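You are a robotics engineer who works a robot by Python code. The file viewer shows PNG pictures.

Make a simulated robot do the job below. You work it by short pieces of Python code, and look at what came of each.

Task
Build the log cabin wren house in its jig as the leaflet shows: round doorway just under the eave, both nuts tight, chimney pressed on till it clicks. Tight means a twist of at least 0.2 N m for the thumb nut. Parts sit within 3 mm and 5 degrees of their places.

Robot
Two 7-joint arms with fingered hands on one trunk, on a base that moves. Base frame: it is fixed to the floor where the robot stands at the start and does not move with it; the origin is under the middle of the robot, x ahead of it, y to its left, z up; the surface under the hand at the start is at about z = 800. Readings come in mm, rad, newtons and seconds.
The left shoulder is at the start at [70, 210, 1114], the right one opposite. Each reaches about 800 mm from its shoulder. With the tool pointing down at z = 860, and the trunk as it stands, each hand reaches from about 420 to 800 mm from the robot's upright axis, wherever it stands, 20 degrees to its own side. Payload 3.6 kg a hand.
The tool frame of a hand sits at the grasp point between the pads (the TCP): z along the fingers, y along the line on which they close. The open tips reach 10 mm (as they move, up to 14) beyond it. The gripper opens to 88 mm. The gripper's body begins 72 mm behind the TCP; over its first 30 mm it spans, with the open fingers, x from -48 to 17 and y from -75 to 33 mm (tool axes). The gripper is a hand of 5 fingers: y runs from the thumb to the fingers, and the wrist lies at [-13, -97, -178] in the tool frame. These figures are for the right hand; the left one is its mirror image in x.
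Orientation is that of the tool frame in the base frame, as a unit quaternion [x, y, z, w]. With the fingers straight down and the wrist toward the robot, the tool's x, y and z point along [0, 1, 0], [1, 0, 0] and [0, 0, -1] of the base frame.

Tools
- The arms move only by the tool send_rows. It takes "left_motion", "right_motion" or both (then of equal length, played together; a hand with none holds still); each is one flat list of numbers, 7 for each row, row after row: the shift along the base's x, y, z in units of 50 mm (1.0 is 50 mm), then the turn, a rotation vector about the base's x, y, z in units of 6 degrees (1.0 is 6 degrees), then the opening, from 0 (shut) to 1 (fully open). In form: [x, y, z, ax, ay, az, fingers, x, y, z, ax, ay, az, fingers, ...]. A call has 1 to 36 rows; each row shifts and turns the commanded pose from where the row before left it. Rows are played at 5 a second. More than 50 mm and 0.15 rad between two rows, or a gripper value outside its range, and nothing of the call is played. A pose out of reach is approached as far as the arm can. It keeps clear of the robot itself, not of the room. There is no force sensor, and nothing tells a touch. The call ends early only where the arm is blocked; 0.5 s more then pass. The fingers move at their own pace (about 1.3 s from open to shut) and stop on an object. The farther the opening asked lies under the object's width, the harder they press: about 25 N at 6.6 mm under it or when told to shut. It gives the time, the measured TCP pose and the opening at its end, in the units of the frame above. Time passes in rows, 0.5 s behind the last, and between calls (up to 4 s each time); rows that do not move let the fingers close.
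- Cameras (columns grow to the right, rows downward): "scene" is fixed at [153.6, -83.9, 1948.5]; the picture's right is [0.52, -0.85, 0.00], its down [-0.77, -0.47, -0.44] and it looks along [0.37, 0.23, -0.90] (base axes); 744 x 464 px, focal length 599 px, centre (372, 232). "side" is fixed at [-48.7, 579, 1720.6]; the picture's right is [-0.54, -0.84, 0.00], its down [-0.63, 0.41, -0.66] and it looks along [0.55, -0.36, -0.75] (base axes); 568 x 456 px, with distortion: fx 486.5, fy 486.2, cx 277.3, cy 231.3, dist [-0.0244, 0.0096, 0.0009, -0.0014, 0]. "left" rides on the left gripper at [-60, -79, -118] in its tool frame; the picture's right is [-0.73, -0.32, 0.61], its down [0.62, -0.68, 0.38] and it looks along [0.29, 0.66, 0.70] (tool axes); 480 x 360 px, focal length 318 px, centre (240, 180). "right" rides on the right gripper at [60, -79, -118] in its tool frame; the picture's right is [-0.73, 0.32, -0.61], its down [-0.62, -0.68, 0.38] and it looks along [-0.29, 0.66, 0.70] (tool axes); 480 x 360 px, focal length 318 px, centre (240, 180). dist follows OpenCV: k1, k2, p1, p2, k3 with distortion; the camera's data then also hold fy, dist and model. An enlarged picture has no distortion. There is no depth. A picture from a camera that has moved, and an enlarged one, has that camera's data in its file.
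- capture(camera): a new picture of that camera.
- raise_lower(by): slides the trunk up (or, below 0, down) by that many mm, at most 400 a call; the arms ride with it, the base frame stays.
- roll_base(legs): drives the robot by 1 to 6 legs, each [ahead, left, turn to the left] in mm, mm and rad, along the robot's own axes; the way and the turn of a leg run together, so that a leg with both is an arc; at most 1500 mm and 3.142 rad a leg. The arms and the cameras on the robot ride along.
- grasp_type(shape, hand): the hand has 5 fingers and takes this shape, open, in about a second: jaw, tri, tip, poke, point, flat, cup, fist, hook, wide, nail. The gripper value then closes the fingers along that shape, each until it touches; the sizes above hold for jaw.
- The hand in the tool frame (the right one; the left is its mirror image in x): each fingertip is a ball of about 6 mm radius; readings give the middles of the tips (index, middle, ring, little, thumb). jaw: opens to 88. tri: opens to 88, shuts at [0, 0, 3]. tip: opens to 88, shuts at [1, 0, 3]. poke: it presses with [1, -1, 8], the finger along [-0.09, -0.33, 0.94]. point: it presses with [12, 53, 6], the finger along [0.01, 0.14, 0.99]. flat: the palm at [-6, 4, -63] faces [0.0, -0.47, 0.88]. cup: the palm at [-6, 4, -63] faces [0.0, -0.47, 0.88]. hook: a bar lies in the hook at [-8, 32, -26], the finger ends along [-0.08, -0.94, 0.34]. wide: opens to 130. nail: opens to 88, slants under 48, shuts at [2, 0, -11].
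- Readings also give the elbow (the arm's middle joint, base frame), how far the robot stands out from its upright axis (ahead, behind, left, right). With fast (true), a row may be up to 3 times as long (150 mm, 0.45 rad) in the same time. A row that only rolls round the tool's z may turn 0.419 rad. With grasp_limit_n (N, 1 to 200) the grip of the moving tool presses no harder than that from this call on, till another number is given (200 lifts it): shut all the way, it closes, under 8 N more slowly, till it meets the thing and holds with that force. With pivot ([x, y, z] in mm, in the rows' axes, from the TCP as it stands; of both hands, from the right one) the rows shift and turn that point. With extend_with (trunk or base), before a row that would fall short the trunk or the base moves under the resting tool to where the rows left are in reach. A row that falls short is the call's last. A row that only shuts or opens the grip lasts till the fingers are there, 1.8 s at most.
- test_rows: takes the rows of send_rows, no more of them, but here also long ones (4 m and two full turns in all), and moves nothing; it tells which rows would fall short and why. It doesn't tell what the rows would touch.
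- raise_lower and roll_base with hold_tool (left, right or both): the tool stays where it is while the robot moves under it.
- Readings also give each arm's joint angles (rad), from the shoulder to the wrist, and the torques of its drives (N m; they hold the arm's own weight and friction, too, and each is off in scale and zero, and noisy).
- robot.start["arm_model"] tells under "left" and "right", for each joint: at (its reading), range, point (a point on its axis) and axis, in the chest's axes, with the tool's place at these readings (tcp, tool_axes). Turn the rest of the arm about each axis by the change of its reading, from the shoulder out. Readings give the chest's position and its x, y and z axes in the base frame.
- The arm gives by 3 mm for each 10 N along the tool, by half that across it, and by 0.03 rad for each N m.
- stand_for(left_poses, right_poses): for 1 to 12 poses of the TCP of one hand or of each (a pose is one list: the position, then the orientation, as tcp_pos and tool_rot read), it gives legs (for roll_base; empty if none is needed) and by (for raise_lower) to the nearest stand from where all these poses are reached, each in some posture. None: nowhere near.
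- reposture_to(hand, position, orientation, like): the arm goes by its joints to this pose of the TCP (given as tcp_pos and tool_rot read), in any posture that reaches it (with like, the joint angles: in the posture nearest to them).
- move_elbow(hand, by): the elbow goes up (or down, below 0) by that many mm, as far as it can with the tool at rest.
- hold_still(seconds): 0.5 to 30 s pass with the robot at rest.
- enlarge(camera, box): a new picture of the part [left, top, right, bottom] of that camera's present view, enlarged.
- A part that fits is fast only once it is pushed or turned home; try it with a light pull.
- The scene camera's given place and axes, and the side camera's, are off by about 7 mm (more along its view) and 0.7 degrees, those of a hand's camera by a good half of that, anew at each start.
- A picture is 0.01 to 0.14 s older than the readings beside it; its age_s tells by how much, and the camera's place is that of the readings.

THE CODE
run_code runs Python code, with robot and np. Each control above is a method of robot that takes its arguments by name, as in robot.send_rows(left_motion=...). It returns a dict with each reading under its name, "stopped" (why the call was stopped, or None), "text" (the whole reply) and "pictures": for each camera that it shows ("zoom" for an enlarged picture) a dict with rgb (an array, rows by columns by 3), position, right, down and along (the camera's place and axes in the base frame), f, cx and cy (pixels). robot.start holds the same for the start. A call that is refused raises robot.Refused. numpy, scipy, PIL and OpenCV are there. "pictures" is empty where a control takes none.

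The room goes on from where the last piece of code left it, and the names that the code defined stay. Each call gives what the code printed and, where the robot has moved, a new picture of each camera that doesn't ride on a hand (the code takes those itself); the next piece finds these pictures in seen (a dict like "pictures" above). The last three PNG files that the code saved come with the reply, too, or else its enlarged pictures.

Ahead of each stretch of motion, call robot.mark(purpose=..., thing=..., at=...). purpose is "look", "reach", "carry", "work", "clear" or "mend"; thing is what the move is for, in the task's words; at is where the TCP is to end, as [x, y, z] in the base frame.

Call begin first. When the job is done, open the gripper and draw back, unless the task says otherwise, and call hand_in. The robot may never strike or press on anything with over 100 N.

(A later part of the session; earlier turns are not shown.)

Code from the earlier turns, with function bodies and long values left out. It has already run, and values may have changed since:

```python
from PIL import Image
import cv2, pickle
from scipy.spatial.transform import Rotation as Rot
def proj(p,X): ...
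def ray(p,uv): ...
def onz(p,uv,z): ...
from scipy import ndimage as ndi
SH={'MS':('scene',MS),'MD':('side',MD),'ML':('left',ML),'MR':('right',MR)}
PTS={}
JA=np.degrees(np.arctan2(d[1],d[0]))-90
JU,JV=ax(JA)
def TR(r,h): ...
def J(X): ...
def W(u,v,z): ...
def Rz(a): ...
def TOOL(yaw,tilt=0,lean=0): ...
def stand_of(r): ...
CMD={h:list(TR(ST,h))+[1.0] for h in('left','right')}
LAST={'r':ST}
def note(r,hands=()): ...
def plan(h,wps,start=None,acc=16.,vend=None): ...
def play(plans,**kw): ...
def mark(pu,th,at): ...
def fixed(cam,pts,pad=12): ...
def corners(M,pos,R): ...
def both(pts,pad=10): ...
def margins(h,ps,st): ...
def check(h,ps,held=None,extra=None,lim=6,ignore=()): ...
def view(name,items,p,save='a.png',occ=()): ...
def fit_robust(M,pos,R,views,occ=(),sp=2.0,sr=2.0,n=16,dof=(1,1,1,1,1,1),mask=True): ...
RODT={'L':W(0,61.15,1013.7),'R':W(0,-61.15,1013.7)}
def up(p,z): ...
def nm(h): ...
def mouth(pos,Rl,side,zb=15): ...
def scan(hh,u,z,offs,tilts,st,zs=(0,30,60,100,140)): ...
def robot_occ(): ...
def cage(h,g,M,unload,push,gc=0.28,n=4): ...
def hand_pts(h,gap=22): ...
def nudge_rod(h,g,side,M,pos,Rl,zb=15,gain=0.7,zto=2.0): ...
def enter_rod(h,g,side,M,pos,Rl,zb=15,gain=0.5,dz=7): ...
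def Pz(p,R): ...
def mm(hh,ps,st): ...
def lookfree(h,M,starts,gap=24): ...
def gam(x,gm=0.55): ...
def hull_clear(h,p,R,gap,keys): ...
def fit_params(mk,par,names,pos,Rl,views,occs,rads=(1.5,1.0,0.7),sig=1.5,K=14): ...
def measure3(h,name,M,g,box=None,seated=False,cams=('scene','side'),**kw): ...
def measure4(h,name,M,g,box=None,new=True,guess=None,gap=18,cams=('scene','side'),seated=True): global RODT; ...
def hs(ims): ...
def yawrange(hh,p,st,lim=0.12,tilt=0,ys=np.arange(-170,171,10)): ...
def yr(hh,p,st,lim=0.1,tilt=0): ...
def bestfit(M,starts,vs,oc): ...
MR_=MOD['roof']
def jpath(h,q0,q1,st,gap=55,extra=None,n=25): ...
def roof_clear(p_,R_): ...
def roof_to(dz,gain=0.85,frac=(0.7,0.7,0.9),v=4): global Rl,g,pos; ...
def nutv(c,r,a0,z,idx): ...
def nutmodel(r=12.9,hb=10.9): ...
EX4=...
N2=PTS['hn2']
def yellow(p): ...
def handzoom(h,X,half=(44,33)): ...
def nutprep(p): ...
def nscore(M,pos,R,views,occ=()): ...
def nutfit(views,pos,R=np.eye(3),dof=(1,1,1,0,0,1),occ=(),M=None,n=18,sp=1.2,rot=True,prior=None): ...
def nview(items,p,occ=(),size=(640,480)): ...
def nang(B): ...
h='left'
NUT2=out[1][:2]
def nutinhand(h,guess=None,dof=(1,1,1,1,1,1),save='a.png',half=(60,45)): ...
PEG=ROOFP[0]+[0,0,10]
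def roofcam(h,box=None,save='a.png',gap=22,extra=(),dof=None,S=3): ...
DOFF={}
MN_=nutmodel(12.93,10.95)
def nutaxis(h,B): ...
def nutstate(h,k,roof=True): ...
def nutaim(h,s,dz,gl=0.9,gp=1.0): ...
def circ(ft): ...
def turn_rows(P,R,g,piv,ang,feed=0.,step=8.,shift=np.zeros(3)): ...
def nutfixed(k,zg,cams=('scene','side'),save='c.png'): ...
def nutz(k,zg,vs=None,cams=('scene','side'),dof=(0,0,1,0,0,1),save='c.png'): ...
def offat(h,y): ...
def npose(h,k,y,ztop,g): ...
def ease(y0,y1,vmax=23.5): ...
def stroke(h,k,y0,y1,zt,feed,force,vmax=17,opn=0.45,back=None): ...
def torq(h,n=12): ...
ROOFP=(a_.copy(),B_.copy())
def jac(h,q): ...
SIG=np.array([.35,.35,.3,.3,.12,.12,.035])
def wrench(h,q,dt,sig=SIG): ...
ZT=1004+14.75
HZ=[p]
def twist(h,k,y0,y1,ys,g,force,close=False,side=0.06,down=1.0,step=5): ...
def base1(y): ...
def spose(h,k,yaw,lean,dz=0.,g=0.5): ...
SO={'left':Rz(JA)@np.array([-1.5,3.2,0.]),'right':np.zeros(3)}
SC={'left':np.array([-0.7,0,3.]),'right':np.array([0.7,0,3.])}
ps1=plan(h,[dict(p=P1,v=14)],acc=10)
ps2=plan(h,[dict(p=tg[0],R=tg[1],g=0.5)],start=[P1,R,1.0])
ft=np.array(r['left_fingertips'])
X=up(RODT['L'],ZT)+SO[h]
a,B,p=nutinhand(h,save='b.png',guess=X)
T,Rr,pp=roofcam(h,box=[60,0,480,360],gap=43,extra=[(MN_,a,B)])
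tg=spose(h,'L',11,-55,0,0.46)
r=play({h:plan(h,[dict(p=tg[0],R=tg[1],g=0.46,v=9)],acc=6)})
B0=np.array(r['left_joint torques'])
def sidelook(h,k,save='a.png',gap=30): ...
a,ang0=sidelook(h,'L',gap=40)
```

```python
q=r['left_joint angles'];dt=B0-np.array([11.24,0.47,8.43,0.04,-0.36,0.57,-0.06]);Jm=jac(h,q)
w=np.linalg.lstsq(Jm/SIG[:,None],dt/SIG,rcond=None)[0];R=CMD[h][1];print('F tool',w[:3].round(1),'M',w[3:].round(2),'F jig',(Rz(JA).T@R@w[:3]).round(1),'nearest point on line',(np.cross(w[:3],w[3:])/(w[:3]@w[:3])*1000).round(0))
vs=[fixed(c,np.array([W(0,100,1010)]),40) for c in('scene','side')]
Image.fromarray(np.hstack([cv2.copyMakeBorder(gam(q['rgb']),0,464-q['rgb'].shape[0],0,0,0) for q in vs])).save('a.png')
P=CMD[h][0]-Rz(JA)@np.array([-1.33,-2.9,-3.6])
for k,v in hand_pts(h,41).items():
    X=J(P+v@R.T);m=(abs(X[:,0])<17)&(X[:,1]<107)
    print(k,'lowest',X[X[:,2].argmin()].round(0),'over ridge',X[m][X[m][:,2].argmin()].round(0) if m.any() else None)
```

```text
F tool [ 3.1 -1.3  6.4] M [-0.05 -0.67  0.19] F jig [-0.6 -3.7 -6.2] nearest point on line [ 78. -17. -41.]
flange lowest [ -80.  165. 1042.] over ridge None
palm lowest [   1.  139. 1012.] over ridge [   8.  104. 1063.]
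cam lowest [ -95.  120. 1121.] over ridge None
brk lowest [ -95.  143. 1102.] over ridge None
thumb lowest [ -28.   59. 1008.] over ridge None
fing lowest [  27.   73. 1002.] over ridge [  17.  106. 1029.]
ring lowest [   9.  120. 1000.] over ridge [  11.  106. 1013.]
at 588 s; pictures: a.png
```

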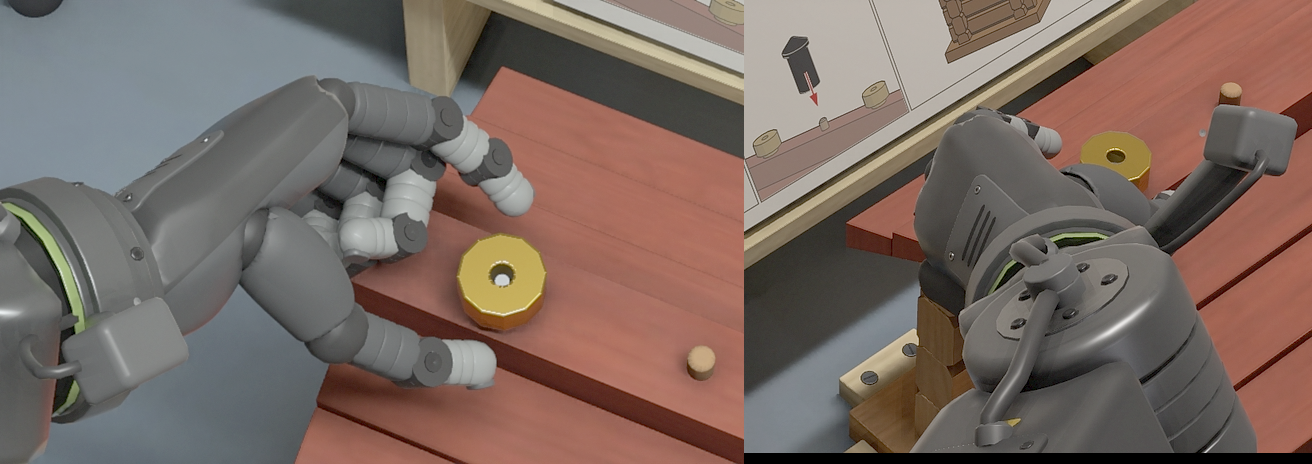

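```python
LN=-47;tg=spose(h,'L',11,LN,0,0.46);mark('reach','thumb nut',tg[0])
r=play({h:plan(h,[dict(p=tg[0],R=tg[1],g=0.46,v=24)],acc=16)});B0=np.array(r['left_joint torques']);print(r['left_fingertips'],B0)
DOFF[h]=SO[h]-1.4*JV;a,ang0=sidelook(h,'L',gap=40)
```

```text
left t 589.6 tcpJ [   0.5   56.8 1012.5] err [ 3.1 -5.5 -0.9] rot [0.04 0.48 0.31] gap 41.3 q [ 1.64  0.93 -1.84  2.15  0.59 -0.7   2.22] marg 0.36 elbowJ [-249.  434. 1188.] chest z 1181.3
[[0.4, 25.8, 3.3], [6.7, -3.7, -38.5], [20.8, -6.3, -46.2], [30.5, -7.5, -51.7], [-0.4, -27.2, 1.2]] [12.28 -0.21  8.1  -0.15 -0.32  0.33 -0.03]
roof seen off by [-0.73 -0.17 -1.41] rot [ 0.3   0.22 -0.9 ] {'n': [682], 'med': 0.06, 'scores': [455, 455, 455, 455]}
nut top [  -2.16   62.03 1017.68] ang on roof 12.1 94 | tips from nut top (along pinch, across, z) [[25.4, -1.8, -6.8], [-27.6, -0.8, -4.8]]
at 590 s; pictures: scene, side, a.png, b.png
```

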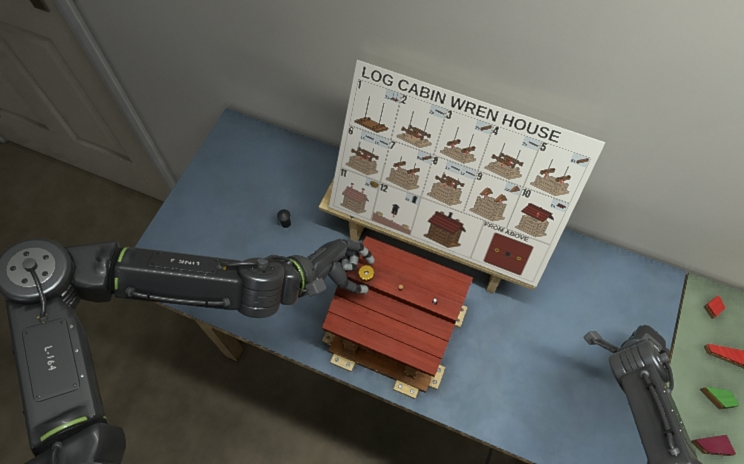

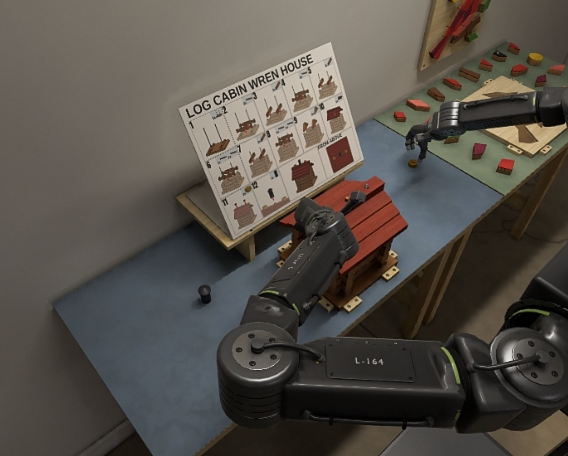

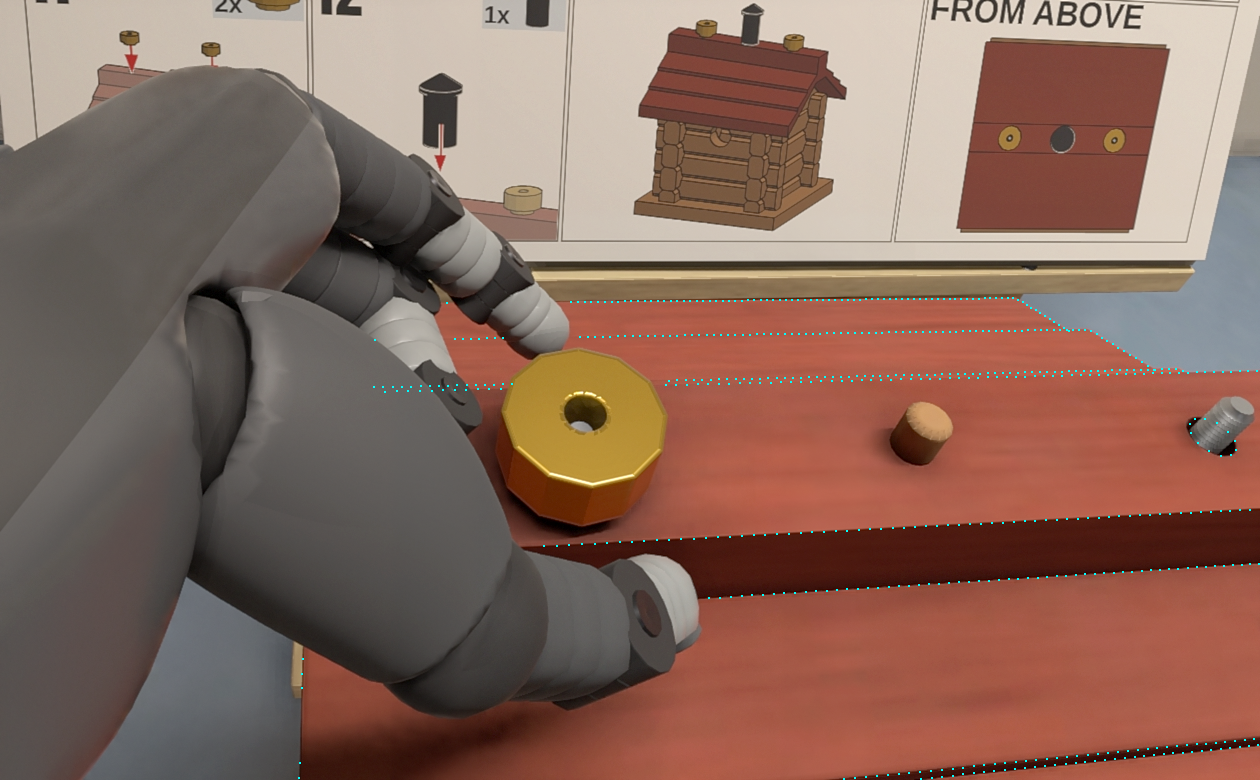

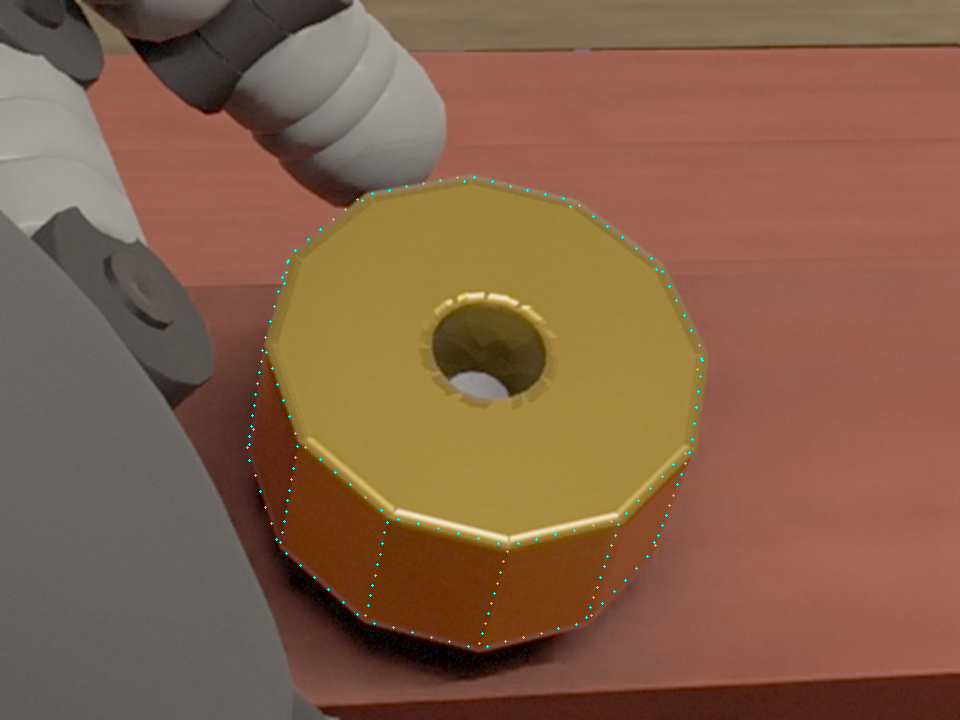

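```python
SO['left']=Rz(JA)@np.array([-0.9,1.2,-1.7])
def stwist(h,k,y0,y1,g=0.1,close=False,force=200,step=4,down=0.):
    ps=[]
    if close: P,R,_=spose(h,k,y0,LN,0);ps+=[(P,R,CMD[h][2]),(P,R,g)]
    ps+=[spose(h,k,y,LN,-down,g) for y in ease(y0,y1,step)]
    mark('work','thumb nut',ps[-1][0]);r=play({h:ps},grasp_limit_n=force);t=np.array(r[h+'_joint torques']);print(np.array(r[h+'_fingertips'])[[0,4]].tolist(),t);return r,t
r,t1=stwist(h,'L',11,-4,close=True);TS=[(r['left_joint angles'],t1,CMD[h][1])]
a,ang1=sidelook(h,'L',gap=20)
```

```text
STOPPED stopped in row 7 (left hand): the arm was blocked; the commanded pose is now the measured one
time_s: 591.8
left_tcp_pos: [478.8, 132.3, 1018.6]
left_tool_rot: [0.58, 0.71, -0.248, 0.313]
left_finger_gap: 11.3
left_shape: tip
left_fingertips: [[-0.3, 13.4, 3.4], [8.4, -2.1, -40.2], [20.6, -6.4, -47.6], [30.5, -7.5, -51.7], [0.4, -14.3, 3.2]]
left_joint angles: [1.703, 0.958, -1.918, 2.086, 0.723, -0.499, 2.014]
left_joint torques: [8.64, -3.98, 6.23, 1.75, -0.02, 1.85, -0.03]
left_elbow: [166.9, 465.4, 1201.4]
right_tcp_pos: [652.4, -334.7, 848.3]
right_tool_rot: [0.802, 0.597, -0.002, -0.001]
right_finger_gap: 44.1
right_shape: tri
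right_fingertips: [[7.5, 28.8, 2.6], [-7.1, 27.7, 4.6], [-21.1, -6.1, -45.2], [-30.8, -6.5, -52.6], [0.0, -29.0, 1.4]]
right_joint angles: [1.552, 0.89, -2.103, 1.232, 1.051, -0.672, 1.213]
right_joint torques: [9.89, -0.6, 7.13, -1.88, -0.3, 0.17, -0.11]
right_elbow: [307.3, -401.6, 1167.6]
left joints allow a turn about the tool's z of: [2.443, -2.443]
trunk travel left (down, up): [-723.0, 217.0]
robot x, y, heading: [-37.0, -19.2, 0.145]
stands out: [682.0, 267.0, 516.0, 505.0]
chest position: [-29.5, -16.2, 1186.9]
chest axes: [[0.9893, 0.1456, -0.0029], [-0.1456, 0.9893, -0.0002], [0.0029, 0.0006, 1.0]]
stopped in row 7 (left hand): the arm was blocked; the commanded pose is now the measured one
left t 591.8 tcpJ [   2.5   67.2 1018.6] err [4.3 3.7 5.2] rot [-0.07 -0.63  7.41] gap 11.3 q [ 1.7   0.96 -1.92  2.09  0.72 -0.5   2.01] marg 0.43 elbowJ [-258.  442. 1201.] chest z 1186.9
[[-0.3, 13.4, 3.4], [0.4, -14.3, 3.2]] [ 8.64 -3.98  6.23  1.75 -0.02  1.85 -0.03]
roof seen off by [ 7.34  2.42 -5.11] rot [0.22 0.25 0.56] {'n': [822], 'med': 0.065, 'scores': [544, 543, 543, 537]}
nut top [   6.68   63.51 1013.89] ang on roof 15.0 105 | tips from nut top (along pinch, across, z) [[5.0, -3.3, -2.6], [-22.7, -2.7, -2.9]]
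at 592 s; pictures: scene, side, a.png, b.png
```

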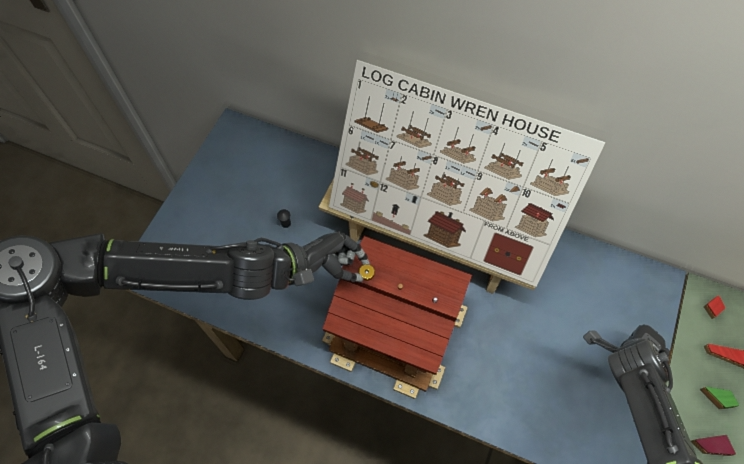

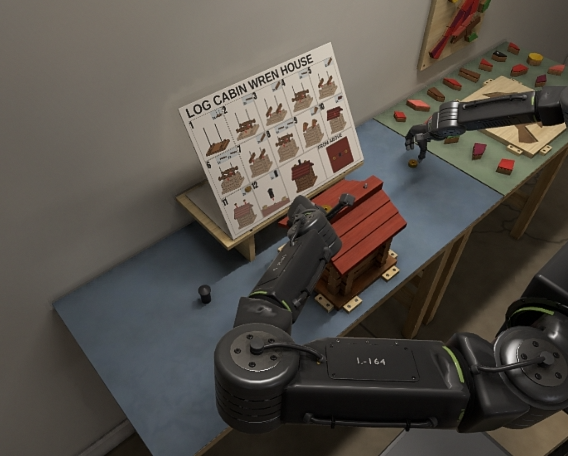

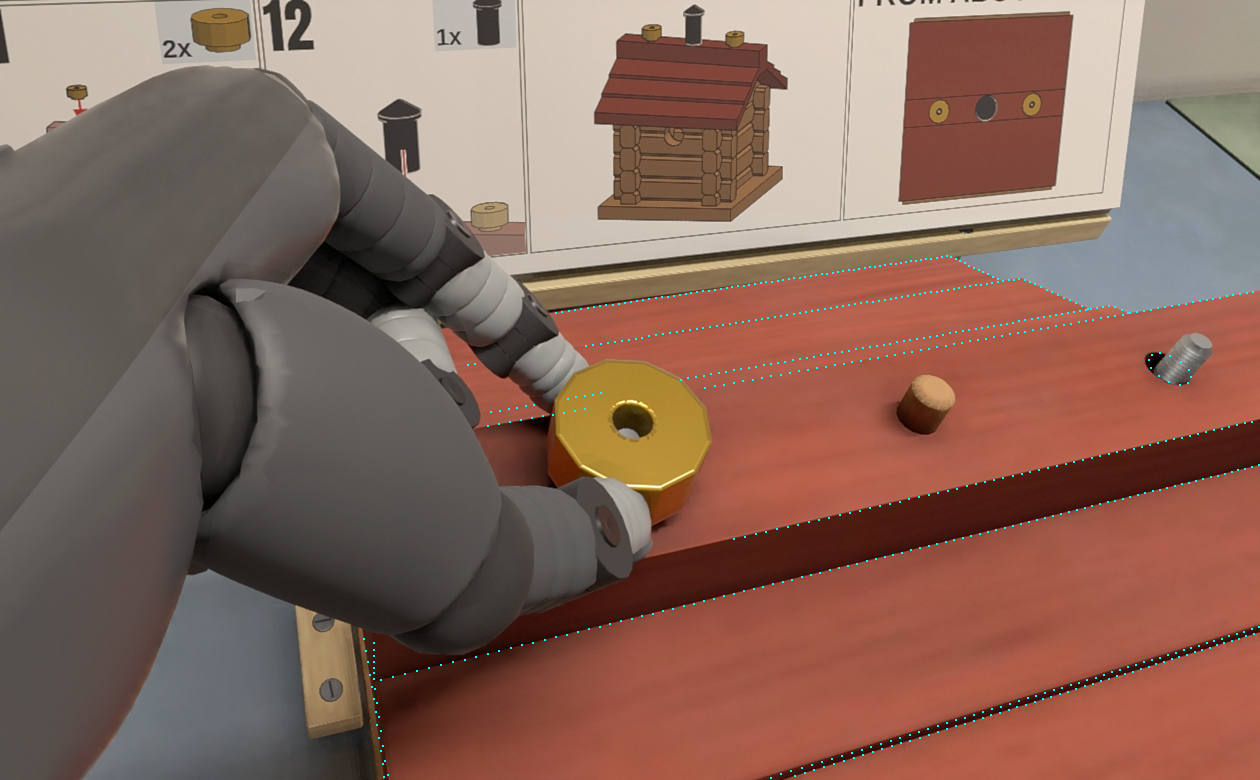

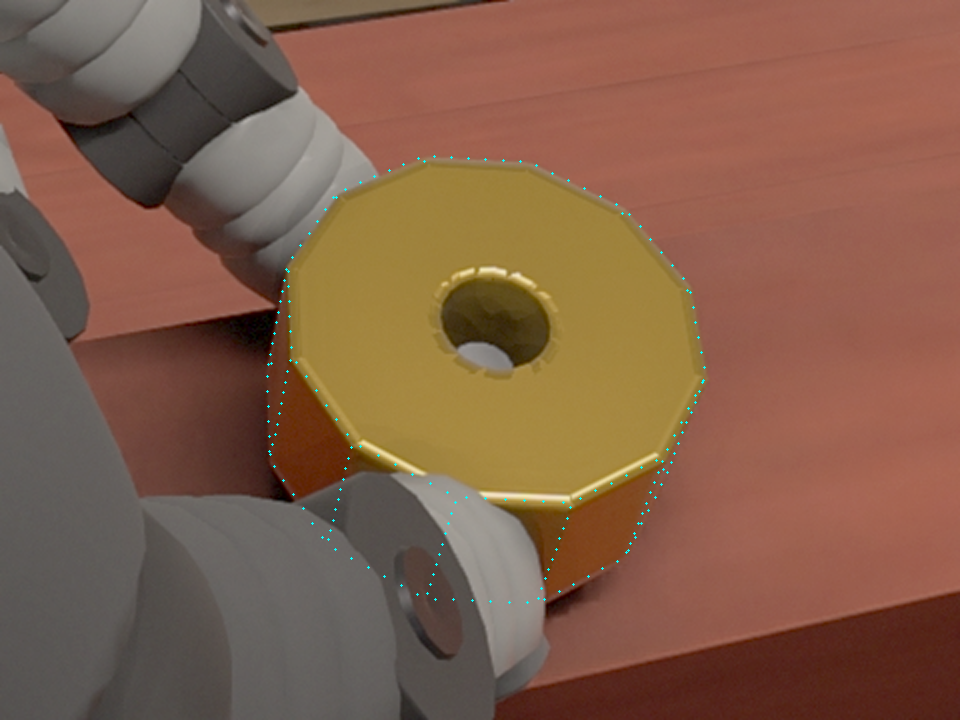

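```python
P,R=TR(LAST['r'],h);CMD[h]=[P,R,0.1]
q=LAST['r']['left_joint angles'];dt=t1-B0;Jm=jac(h,q);w=np.linalg.lstsq(Jm/SIG[:,None],dt/SIG,rcond=None)[0];print('F jig',(Rz(JA).T@R@w[:3]).round(1),'M jig',(Rz(JA).T@R@w[3:]).round(2))
vs=[fixed(c,np.array([W(0,65,1012)]),26) for c in('scene','side')]
Image.fromarray(np.hstack([cv2.copyMakeBorder(gam(q['rgb']),0,464-q['rgb'].shape[0],0,0,0) for q in vs])).save('c.png')
DOFF[h]=np.zeros(3);a,ang1=sidelook(h,'L',gap=15,save=None)
o=nutz('L',ZT,dof=(1,1,0,0,0,1),cams=('scene',),save='a.png')
```

```text
F jig [  2.8  -7.7 -10. ] M jig [-1.36 -0.46 -0.91]
roof seen off by [ 4.13 -3.63 -0.8 ] rot [0.22 0.25 0.55] {'n': [822], 'med': 0.064, 'scores': [545, 541, 540, 537]}
nut top [   3.51   57.52 1018.21] ang on roof 15.5 99 | tips from nut top (along pinch, across, z) [[13.0, 7.0, -1.6], [-14.7, 7.6, -2.2]]
nut top above ridge 14.75 ang 17.3 uv [ 0.75 60.44] ['14.75/17/65'] {'n': [116], 'med': 0.146, 'sc': [65, 65, 64, 63]} lean [0. 0.]
at 592 s; pictures: c.png, b.png, a.png
```

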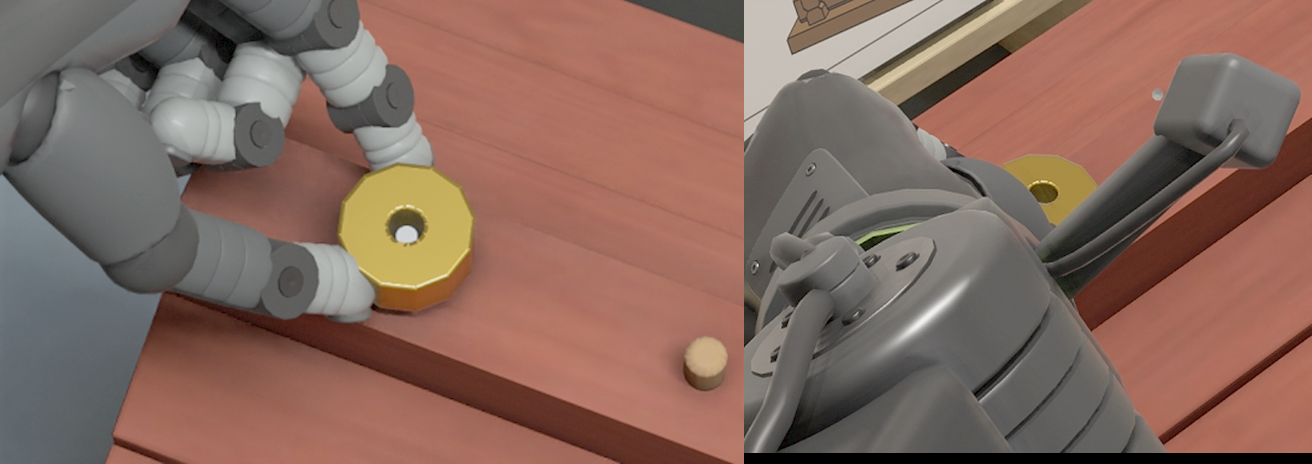

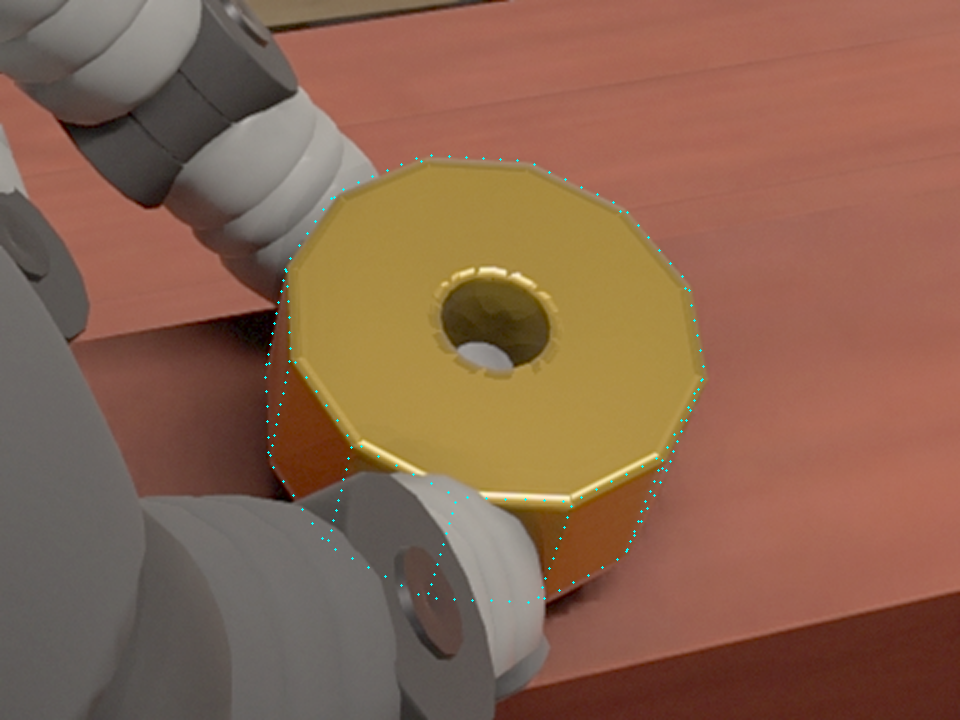

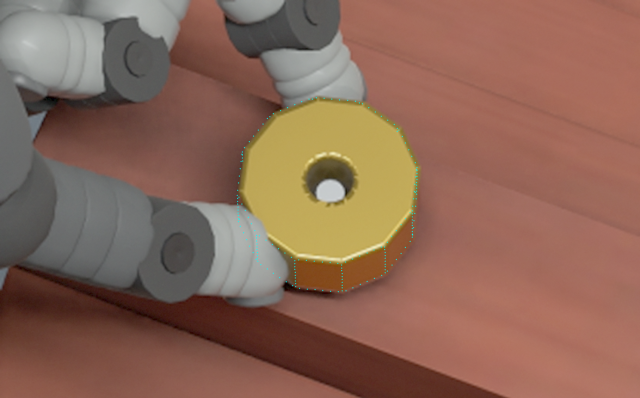

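```python
def topmap(p,a,Rr=np.eye(3),N=400,ext=14.):
    g_=np.linspace(-ext,ext,N);V,U=np.meshgrid(-g_,-g_);X=a+(U.ravel()[:,None]*JU+V.ravel()[:,None]*JV)@Rr.T
    uv=proj(p,X).astype(np.float32)-0.5;return cv2.remap(p['rgb'].astype(np.float32),uv[:,0].reshape(N,N),uv[:,1].reshape(N,N),cv2.INTER_CUBIC)
def hp(im,s=14,k=900):
    y=np.log(im[...,:2].mean(2)+5);y=cv2.GaussianBlur(y,(0,0),1.2);d=y-cv2.GaussianBlur(y,(0,0),s);return np.clip(128+d*k*3,0,255).astype(np.uint8)
acc=[]
for i in range(12):
    p=handzoom(h,a-[0,0,1],(40,30));acc.append(topmap(p,a))
m=np.mean(acc,0)
ims=[np.clip(m*1.5,0,255).astype(np.uint8),np.repeat(hp(m)[...,None],3,2),np.repeat(hp(acc[0])[...,None],3,2)]
Image.fromarray(np.hstack(ims)).save('a.png')
```

```text
at 592 s; pictures: a.png
```

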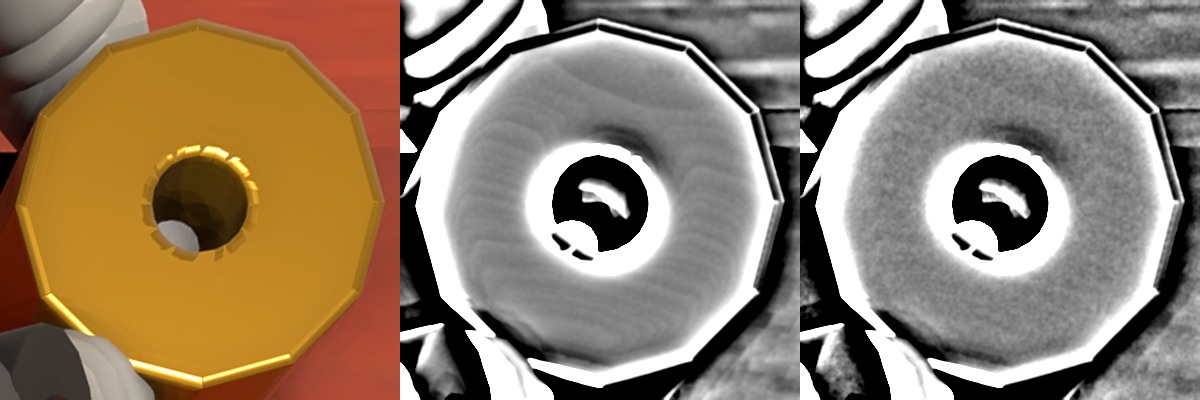

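```python
def holefit(p,a):
    # refine the centre on the hole's rim
    m=topmap(p,a,N=300,ext=7);return m
def hmap(p,a,B=None,N=420,ext=6.):
    m=topmap(p,a,N=N,ext=ext);y=np.log(m[...,:2].mean(2)+5);y=cv2.GaussianBlur(y,(0,0),1.5);md=np.median(y[:40]);return np.clip(128+255*np.tanh((y-md)*5)*0.6,0,255).astype(np.uint8)
ims=[]
for p_,zg in((HZ[0],1019.),(HZ[3],1019.9)):
    a0,B0_,info=nutfit([p_],W(-2.5,65,zg),dof=(1,1,1,0,0,1));print(nang(B0_));ims.append(hmap(p_,a0))
ims.append(hmap(p,a))
keys=list(SH.keys())[-4:];print(keys)
row=[]
for k_,a0 in zip(keys[-4:-1],(W(-2.28,57.62,1015.13),W(-2.16,62.03,1017.68),W(6.68,63.51,1013.89))):
    pass
Image.fromarray(np.hstack(ims)).save('a.png')
```

```text
27.216156819321732
10.480059746301603
['L137', 'L138', 'L139', 'L140']
at 592 s; pictures: a.png
```

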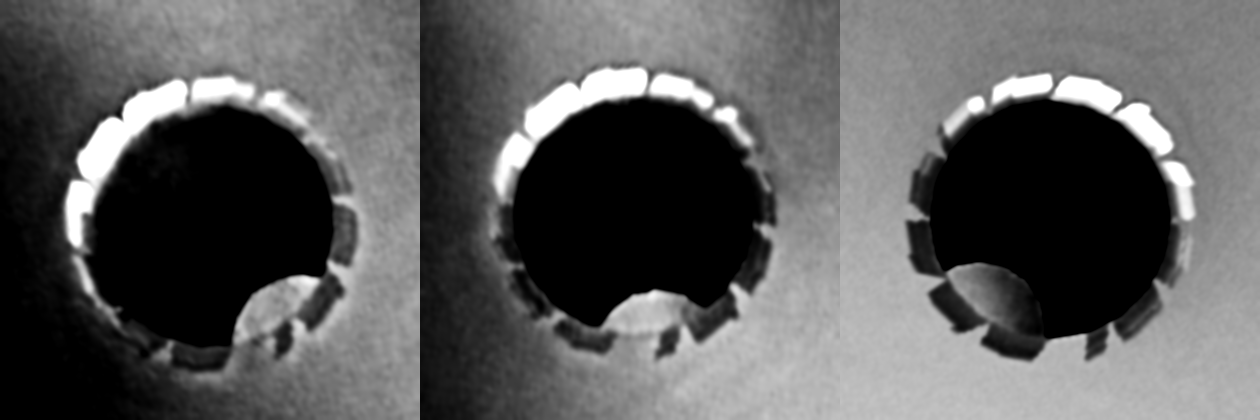

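```python
P,R=CMD[h][:2];mark('clear','thumb nut',P+[0,0,40])
CH=W(120,301,0);print(PTS.keys());st=stand_of(LAST['r'])
print(yr('left',up(CH,870),st),yr('left',up(CH,822),st),yr('right',up(RODT['L'],1016),st),yr('left',up(PEG,1040),st))
ps=[(P,R,0.5)]+plan(h,[dict(p=P+[0,0,30]+6*JV,v=20,b=14),dict(p=W(30,200,1040),R=TOOL(3,0,-25),b=50),dict(p=W(70,295,950),R=TOOL(0,0,-5),b=40),dict(p=up(CH,878),R=TOOL(0),g=0.6)],start=[P,R,0.5])
print(check(h,ps,extra=EX4));print(margins(h,ps,st))
```

```text
dict_keys(['hC', 'hE', 'hF', 'hG1', 'hG2', 'hI', 'hL', 'hN', 'hR1', 'hR2', 'hn1', 'hn2', 'rodL', 'rodR', 's1', 's10', 's11', 's12', 's13', 's14', 's15', 's16', 's2', 's3', 's4', 's5', 's6', 's7', 's8', 's9'])
-60..80 -60..90 -40..120 -120..50
13 rows; every row is in reach ; near {'rodL': (15, 'thumb'), 'chim': (31, 'thumb'), 'ridge': (8, 'thumb'), 'roof1': (22, 'fing'), 'roof2': (39, 'fing')} margin 0.43
True
0.44/65/j4 0.44/65/j4 0.43/65/j4 0.45/72/j4 0.50/80/j4 0.56/95/j4 0.60/95/j6 0.57/95/j6 0.61/102/j3 0.66/102/j6 0.69/102/j6 0.71/102/j6 0.72/102/j6
at 592 s; pictures: scene, side
```

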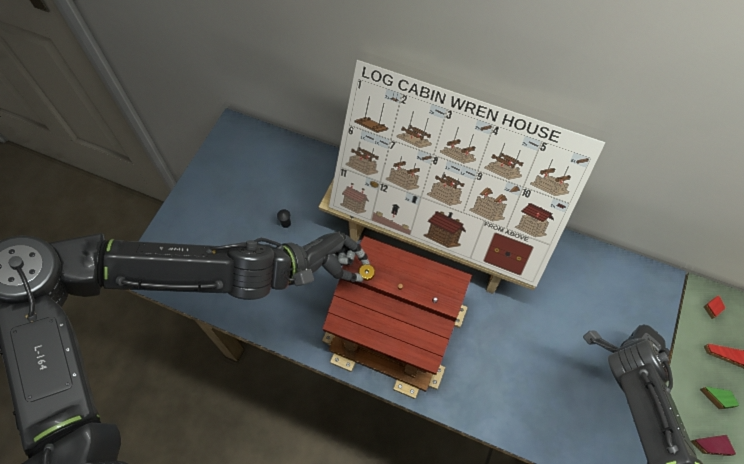

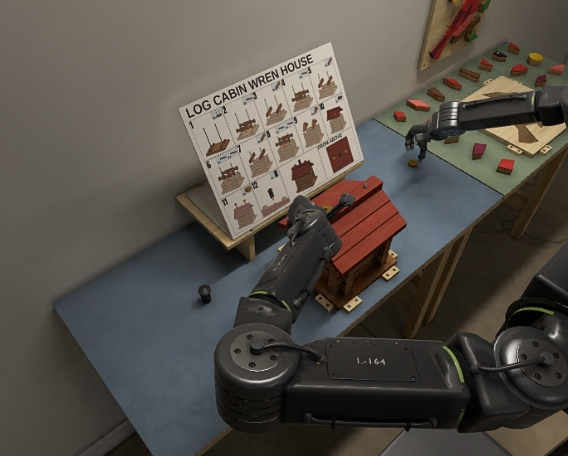

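```python
r=play({h:ps[:1]});tf=np.array(r['left_joint torques']);print(tf,(t1-tf).round(2));print(wrench(h,r['left_joint angles'],t1-tf))
mark('reach','chimney',up(CH,878));r=play({h:ps[1:]})
r=note(robot.grasp_type(shape='tri',hand='left'));CMD[h][2]=1.0
vs=both(np.vstack([corners(MR_,*ROOFP),W(-110,110,797),W(-110,-110,797),W(110,110,797)]),3);ro=robot_occ()
a_,B_,info=fit_robust(MR_,ROOFP[0],ROOFP[1],vs,occ=ro,sp=1.5,n=6);print(J(a_).round(2),np.degrees(Rz(JA).T@Rot.from_matrix(B_@ROOFP[1].T).as_rotvec()).round(2),info);ROOFP=(a_.copy(),B_.copy())
ims=[view('',[(MR_,a_,B_)],q,None,ro) for q in vs];Image.fromarray(np.hstack([cv2.copyMakeBorder(im,0,464-im.shape[0],0,0,0) for im in ims])).save('a.png')
o=nutz('L',ZT,dof=(1,1,1,0,0,1))
```

```text
left t 592.8 tcpJ [   0.7   64.2 1016.5] err [-1.9 -3.  -2.1] rot [ 0.26  0.18 -0.17] gap 42.5 q [ 1.7   0.95 -1.92  2.09  0.72 -0.5   2.01] marg 0.43 elbowJ [-254.  438. 1201.] chest z 1187.0
[12.67  0.06  8.53 -0.19 -0.22  0.64 -0.04] [-4.03 -4.04 -2.3   1.94  0.2   1.21  0.01]
(array([-1.71,  1.44, 14.23,  0.02, -0.15,  0.07]), array([0.51, 1.05, 1.16, 0.08, 0.07, 0.06]), array([-0.61,  0.75, -0.38, -0.33, -0.21,  0.4 ,  0.02]))
left t 596.4 tcpJ [118.5 296.8 877. ] err [-1.5 -4.2 -1. ] rot [ 0.09  0.07 -0.02] gap 51.5 q [ 1.66  0.79 -2.17  1.36  1.2  -0.56  0.9 ] marg 0.40 elbowJ [-222.  409. 1194.] chest z 1184.6
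[   0.88   -0.47 1004.04] [0.02 0.04 0.74] {'n': [2140, 2161], 'med': 0.112, 'scores': [2957, 2950, 2950, 2950]}
nut top above ridge 15.21 ang 16.4 uv [ 0.99 60.16] ['-19.65/17/115', '12.48/15/105'] {'n': [133, 133], 'med': 0.097, 'sc': [188, 188, 188, 187]} lean [0. 0.]
at 598 s; pictures: scene, side, a.png, c.png
```

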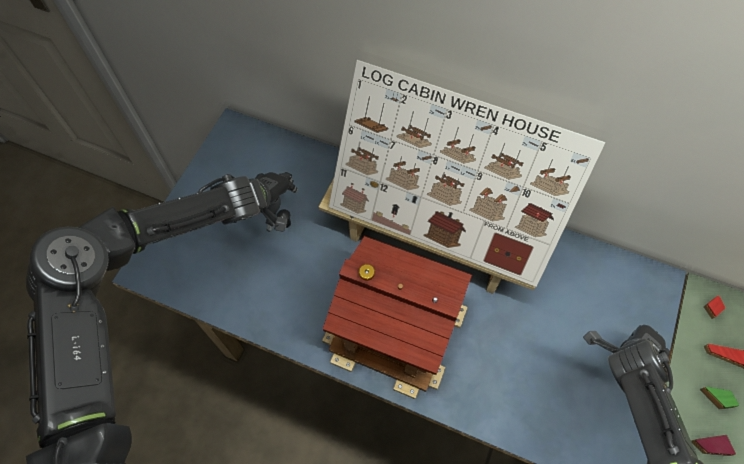

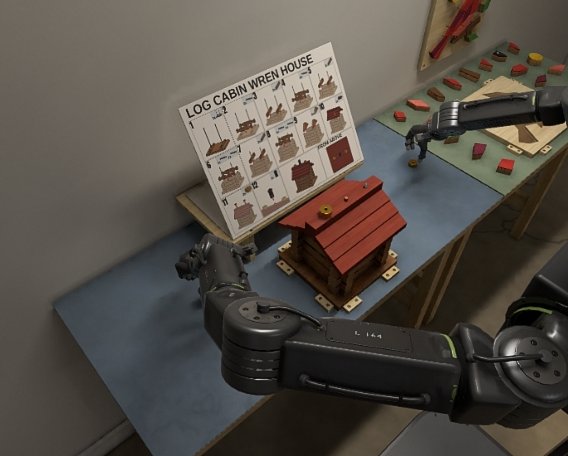

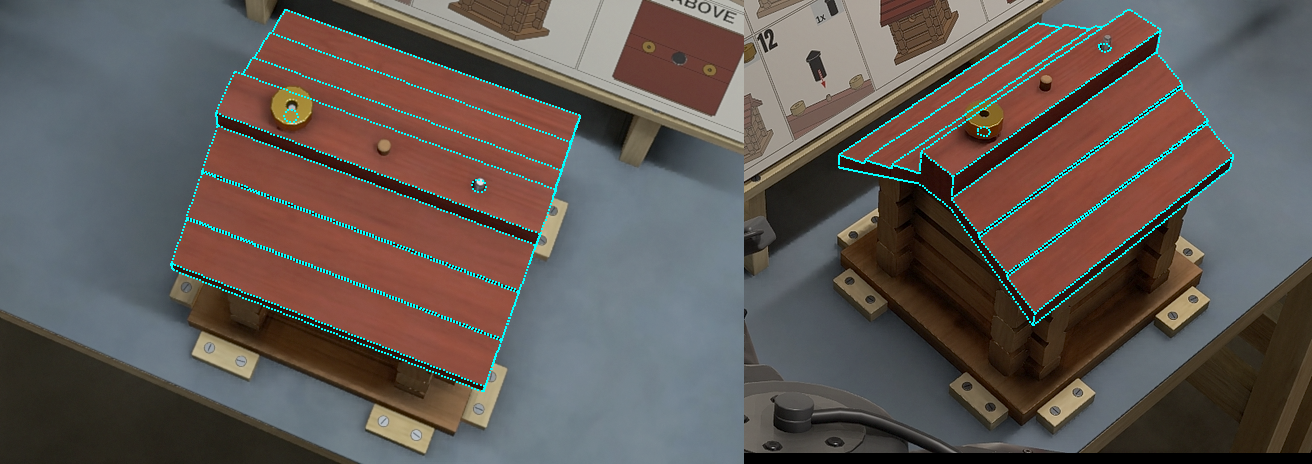

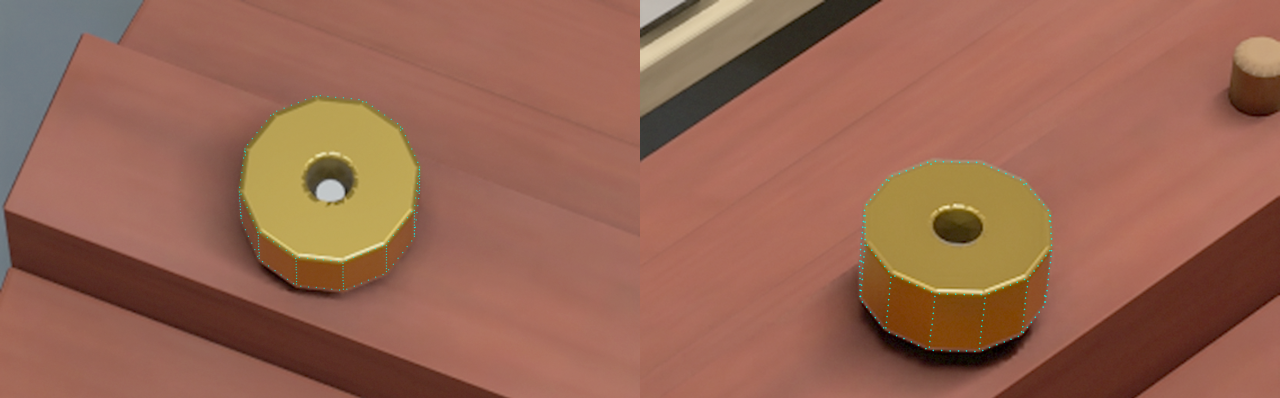

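```python
def tipblob(q,X):
    uv=proj(q,X)[0];a=cv2.GaussianBlur(q['rgb'],(0,0),1.2).astype(np.float32)
    sc=q['f']/((X-q['position'])@q['along']);yy,xx=np.mgrid[:a.shape[0],:a.shape[1]];near=np.hypot(xx-uv[0],yy-uv[1])<6*sc
    b=a[...,2]*near;lab,n=ndi.label(b>0.78*b.max());i=lab[np.unravel_index(b.argmax(),b.shape)];m=lab==i
    return np.array([xx[m].mean()+.5,yy[m].mean()+.5]),m.sum()/sc**2
def tri2(vs,uvs):
    A=np.zeros((3,3));b=np.zeros(3)
    for q,uv in zip(vs,uvs): d=ray(q,uv);d/=np.linalg.norm(d);Pm=np.eye(3)-np.outer(d,d);A+=Pm;b+=Pm@q['position']
    return np.linalg.solve(A,b)
X=W(1.6,-61.8,1013.7);vs=[fixed(c,np.array([X-[0,0,4]]),8) for c in('scene','side')];bl=[tipblob(q,X) for q in vs];print(bl)
tR=tri2(vs,[b[0] for b in bl]);print(J(tR).round(2),[J(onz(q,b[0],1013.7)).round(2) for q,b in zip(vs,bl)])
ims=[]
for q,b in zip(vs,bl):
    im=q['rgb'].copy();cv2.drawMarker(im,tuple(int(x) for x in b[0]),(0,255,255),cv2.MARKER_CROSS,10,1);ims.append(cv2.copyMakeBorder(im,0,464-im.shape[0],0,0,0))
Image.fromarray(np.hstack(ims)).save('a.png')
h='right';p=handzoom(h,N2-[0,0,5],(52,39));a,B,info=nutfit([p],NUT2[0],NUT2[1]);print(J(a).round(2),nang(B),info,J(TR(LAST['r'],h)[0]),J(CMD[h][0]));NUT2=(a,B)
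Image.fromarray(nview([(MN_,a,B)],p)).save('b.png')
```

```text
[(array([379.208, 235.836]), np.float64(10.51719348647196)), (array([301.761, 211.468]), np.float64(7.801806147523412))]
[   0.89  -62.15 1014.21] [array([   0.96,  -62.16, 1013.7 ]), array([   1.34,  -62.63, 1013.7 ])]
[ 102.18 -421.28  813.51] 2.300842750789066 {'n': [215], 'med': 0.038, 'sc': [148, 148, 148, 148]} [ 105.33  -420.307  848.6  ] [ 104.785 -420.277  848.   ]
at 598 s; pictures: a.png, b.png
```

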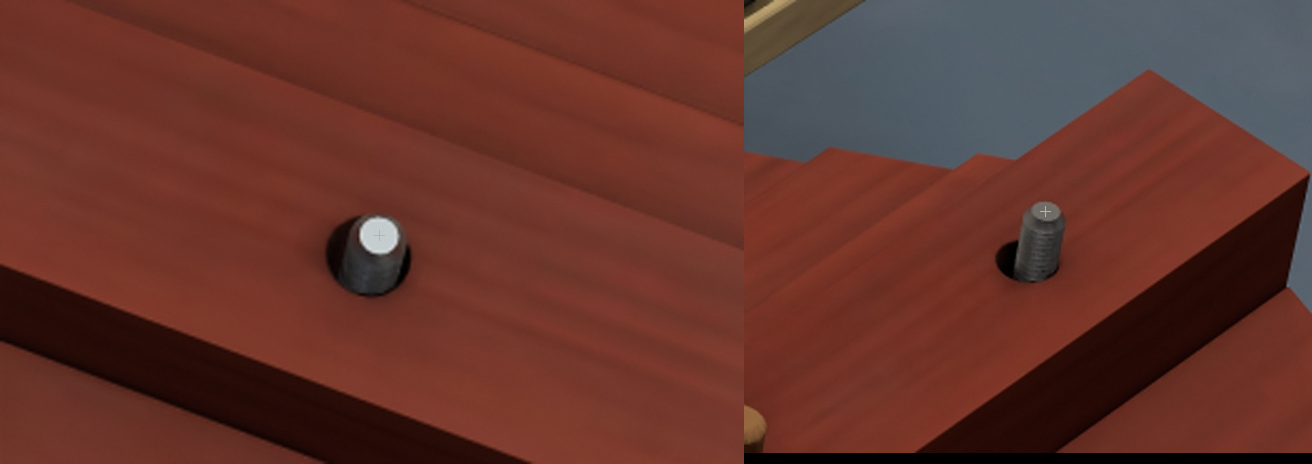

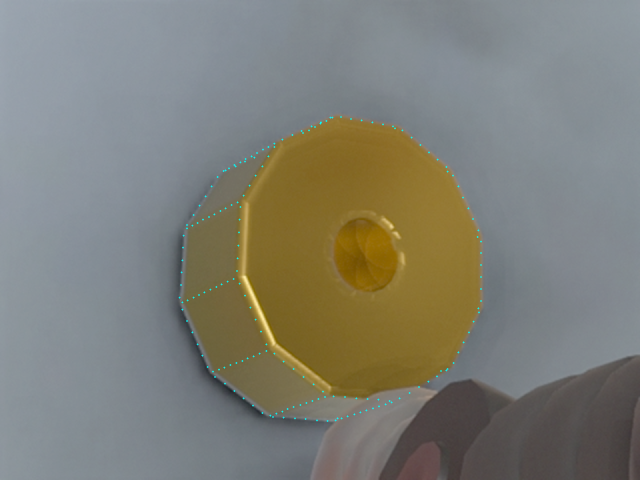

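```python
RODT['R']=W(0.95,-62.15,1013.7);RODT['L']=W(1.0,60.2,1013.7)
h='right';R=TOOL(-27.3);Pg=a+0.8*R[:,1]+0.2*R[:,0]-[0,0,2.2]
ps=plan(h,[dict(p=Pg+[0,0,20],R=R,g=0.45,b=6,v=14),dict(p=Pg,v=12)],acc=8)
print(check(h,ps,extra=EX4))
mark('reach','thumb nut',Pg)
r=play({h:ps+[(Pg,R,0.0)]},grasp_limit_n=8);print(r['right_fingertips'],circ(r['right_fingertips']))
a,B,p=nutinhand(h);GN=(CMD[h][1].T@(a-CMD[h][0]),CMD[h][1].T@B)
st=stand_of(LAST['r']);P=CMD[h][0];Ph=up(RODT['R'],1013.7+14.7+16-2.3)
pa=plan(h,[dict(p=P+[0,0,45],v=30,b=20),dict(p=W(70,-310,990),R=TOOL(25),b=80),dict(p=W(15,-130,1068),R=TOOL(90),b=35),dict(p=Ph,R=TOOL(112),v=25)])
print(check(h,pa,held=MN_['V']@GN[1].T+GN[0],extra=EX4));print(margins(h,pa,st))
```

```text
5 rows; every row is in reach ; near {} margin 0.57
True
right t 600.8 tcpJ [ 103.8 -420.8  812.4] err [0.9 0.7 1.1] rot [-0.    0.26  0.28] gap 18.2 q [ 1.46  0.85 -2.09  1.16  1.   -0.64  1.3 ] marg 0.48 elbowJ [-236. -429. 1144.] chest z 1184.6
[[6.8, 15.4, 3.3], [-7.2, 14.9, 3.7], [-21.1, -6.1, -51.6], [-29.8, -5.9, -56.6], [-0.3, -17.2, 2.8]] [ 0.351 -0.269]
nut in tool [-0.27 -1.89 -2.35] axis(tool xy deg) [-1.   1.3] lean u,v [ 0.7 -1.5] ang 3.2 J [ 101.2 -420.8  813.7] {'n': [158], 'med': 0.054, 'sc': [117, 117, 117, 116]}
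24 rows; every row is in reach ; near {'rodR': (26, 'fing'), 'ridge': (29, 'log'), 'peg': (39, 'fing'), 'rodR_log': (19, 'log')} margin 0.15
True
0.67/110/j3 0.63/110/j3 0.60/110/j3 0.62/102/j6 0.65/102/j6 0.67/102/j6 0.66/102/j3 0.63/102/j3 0.61/102/j3 0.60/102/j3 0.59/102/j3 0.60/102/j3 0.57/102/j6 0.52/102/j6 0.46/102/j6 0.47/110/j6 0.40/110/j6 0.36/110/j6 0.33/110/j6 0.30/110/j6 0.27/110/j6 0.24/110/j6 0.21/110/j6 0.21/118/j5
at 601 s; pictures: scene, side, a.png
```

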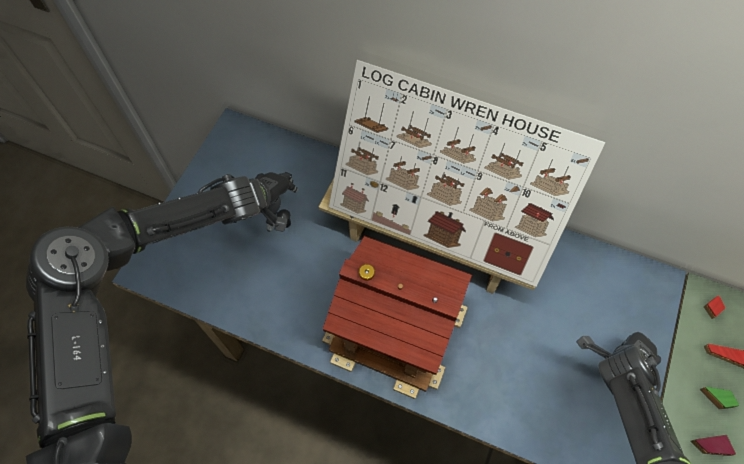

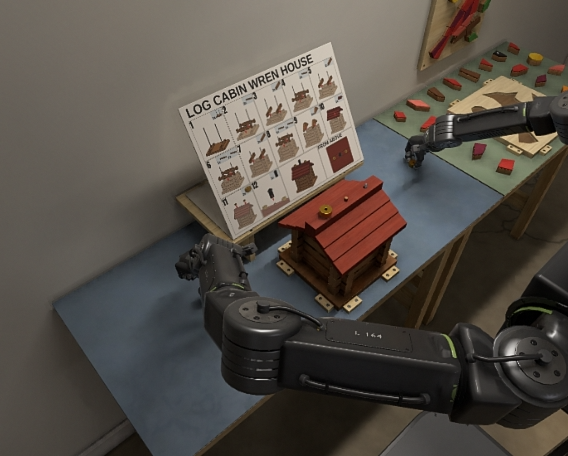

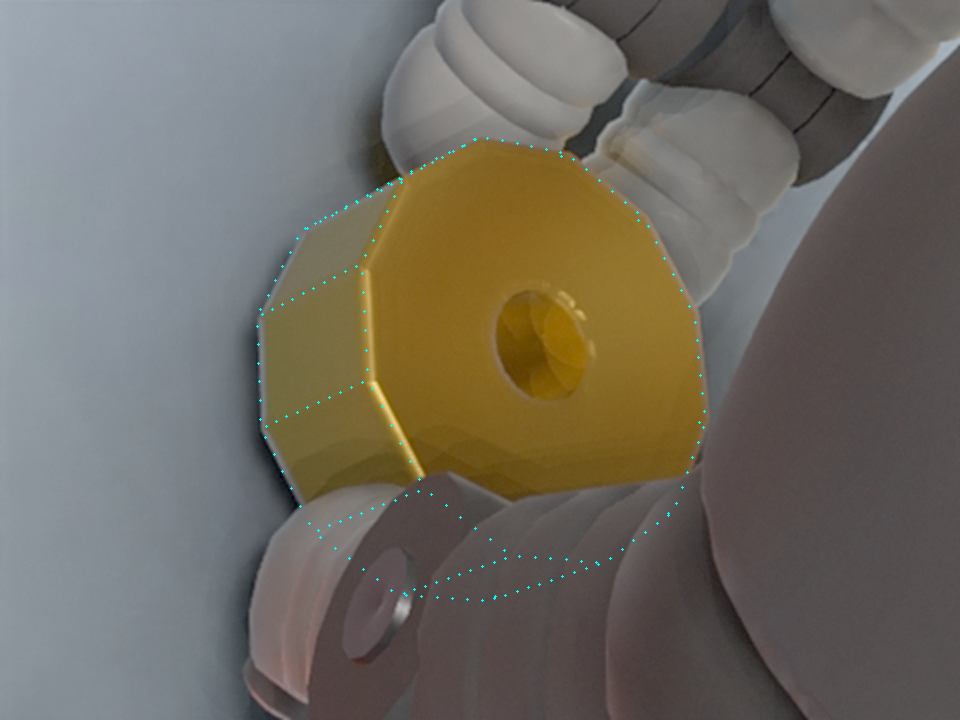

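```python
mark('carry','thumb nut',Ph)
r=play({h:pa},grasp_limit_n=8);print(r['right_fingertips'],r['right_joint torques'])
DOFF[h]=np.zeros(3);s=nutstate(h,'R')
```

```text
right t 607.0 tcpJ [   1.   -61.  1042.4] err [0.  1.2 0.3] rot [-0.1  -0.13  0.  ] gap 19.5 q [ 1.69  0.51 -1.64  1.34  2.26 -1.32 -1.21] marg 0.09 elbowJ [-178. -340. 1218.] chest z 1185.8
[[7.2, 14.7, 3.7], [-7.7, 14.9, 2.8], [-21.0, -4.0, -55.2], [-30.0, -5.1, -59.2], [0.0, -16.5, 1.5]] [11.0, -0.22, 8.87, -0.99, 0.45, 0.09, -0.14]
nut in tool [-1.77  0.14 -0.53] axis(tool xy deg) [2.2 3.2] lean u,v [-3.2  2.2] ang 23.4 J [   2.5  -61.4 1042.6] {'n': [117], 'med': 0.071, 'sc': [88, 86, 85, 85]}
roof seen off by [ 0.63 -3.99  1.02] rot [-0.18  0.2  -0.07] {'n': [913], 'med': 0.115, 'scores': [719, 718, 717, 714]}
  >> nut bottom off tip [ 1.99  4.68 13.76] lean [-4.3  0.1] top above ridge 37.42 ang 23.4
at 607 s; pictures: scene, side, a.png, b.png
```

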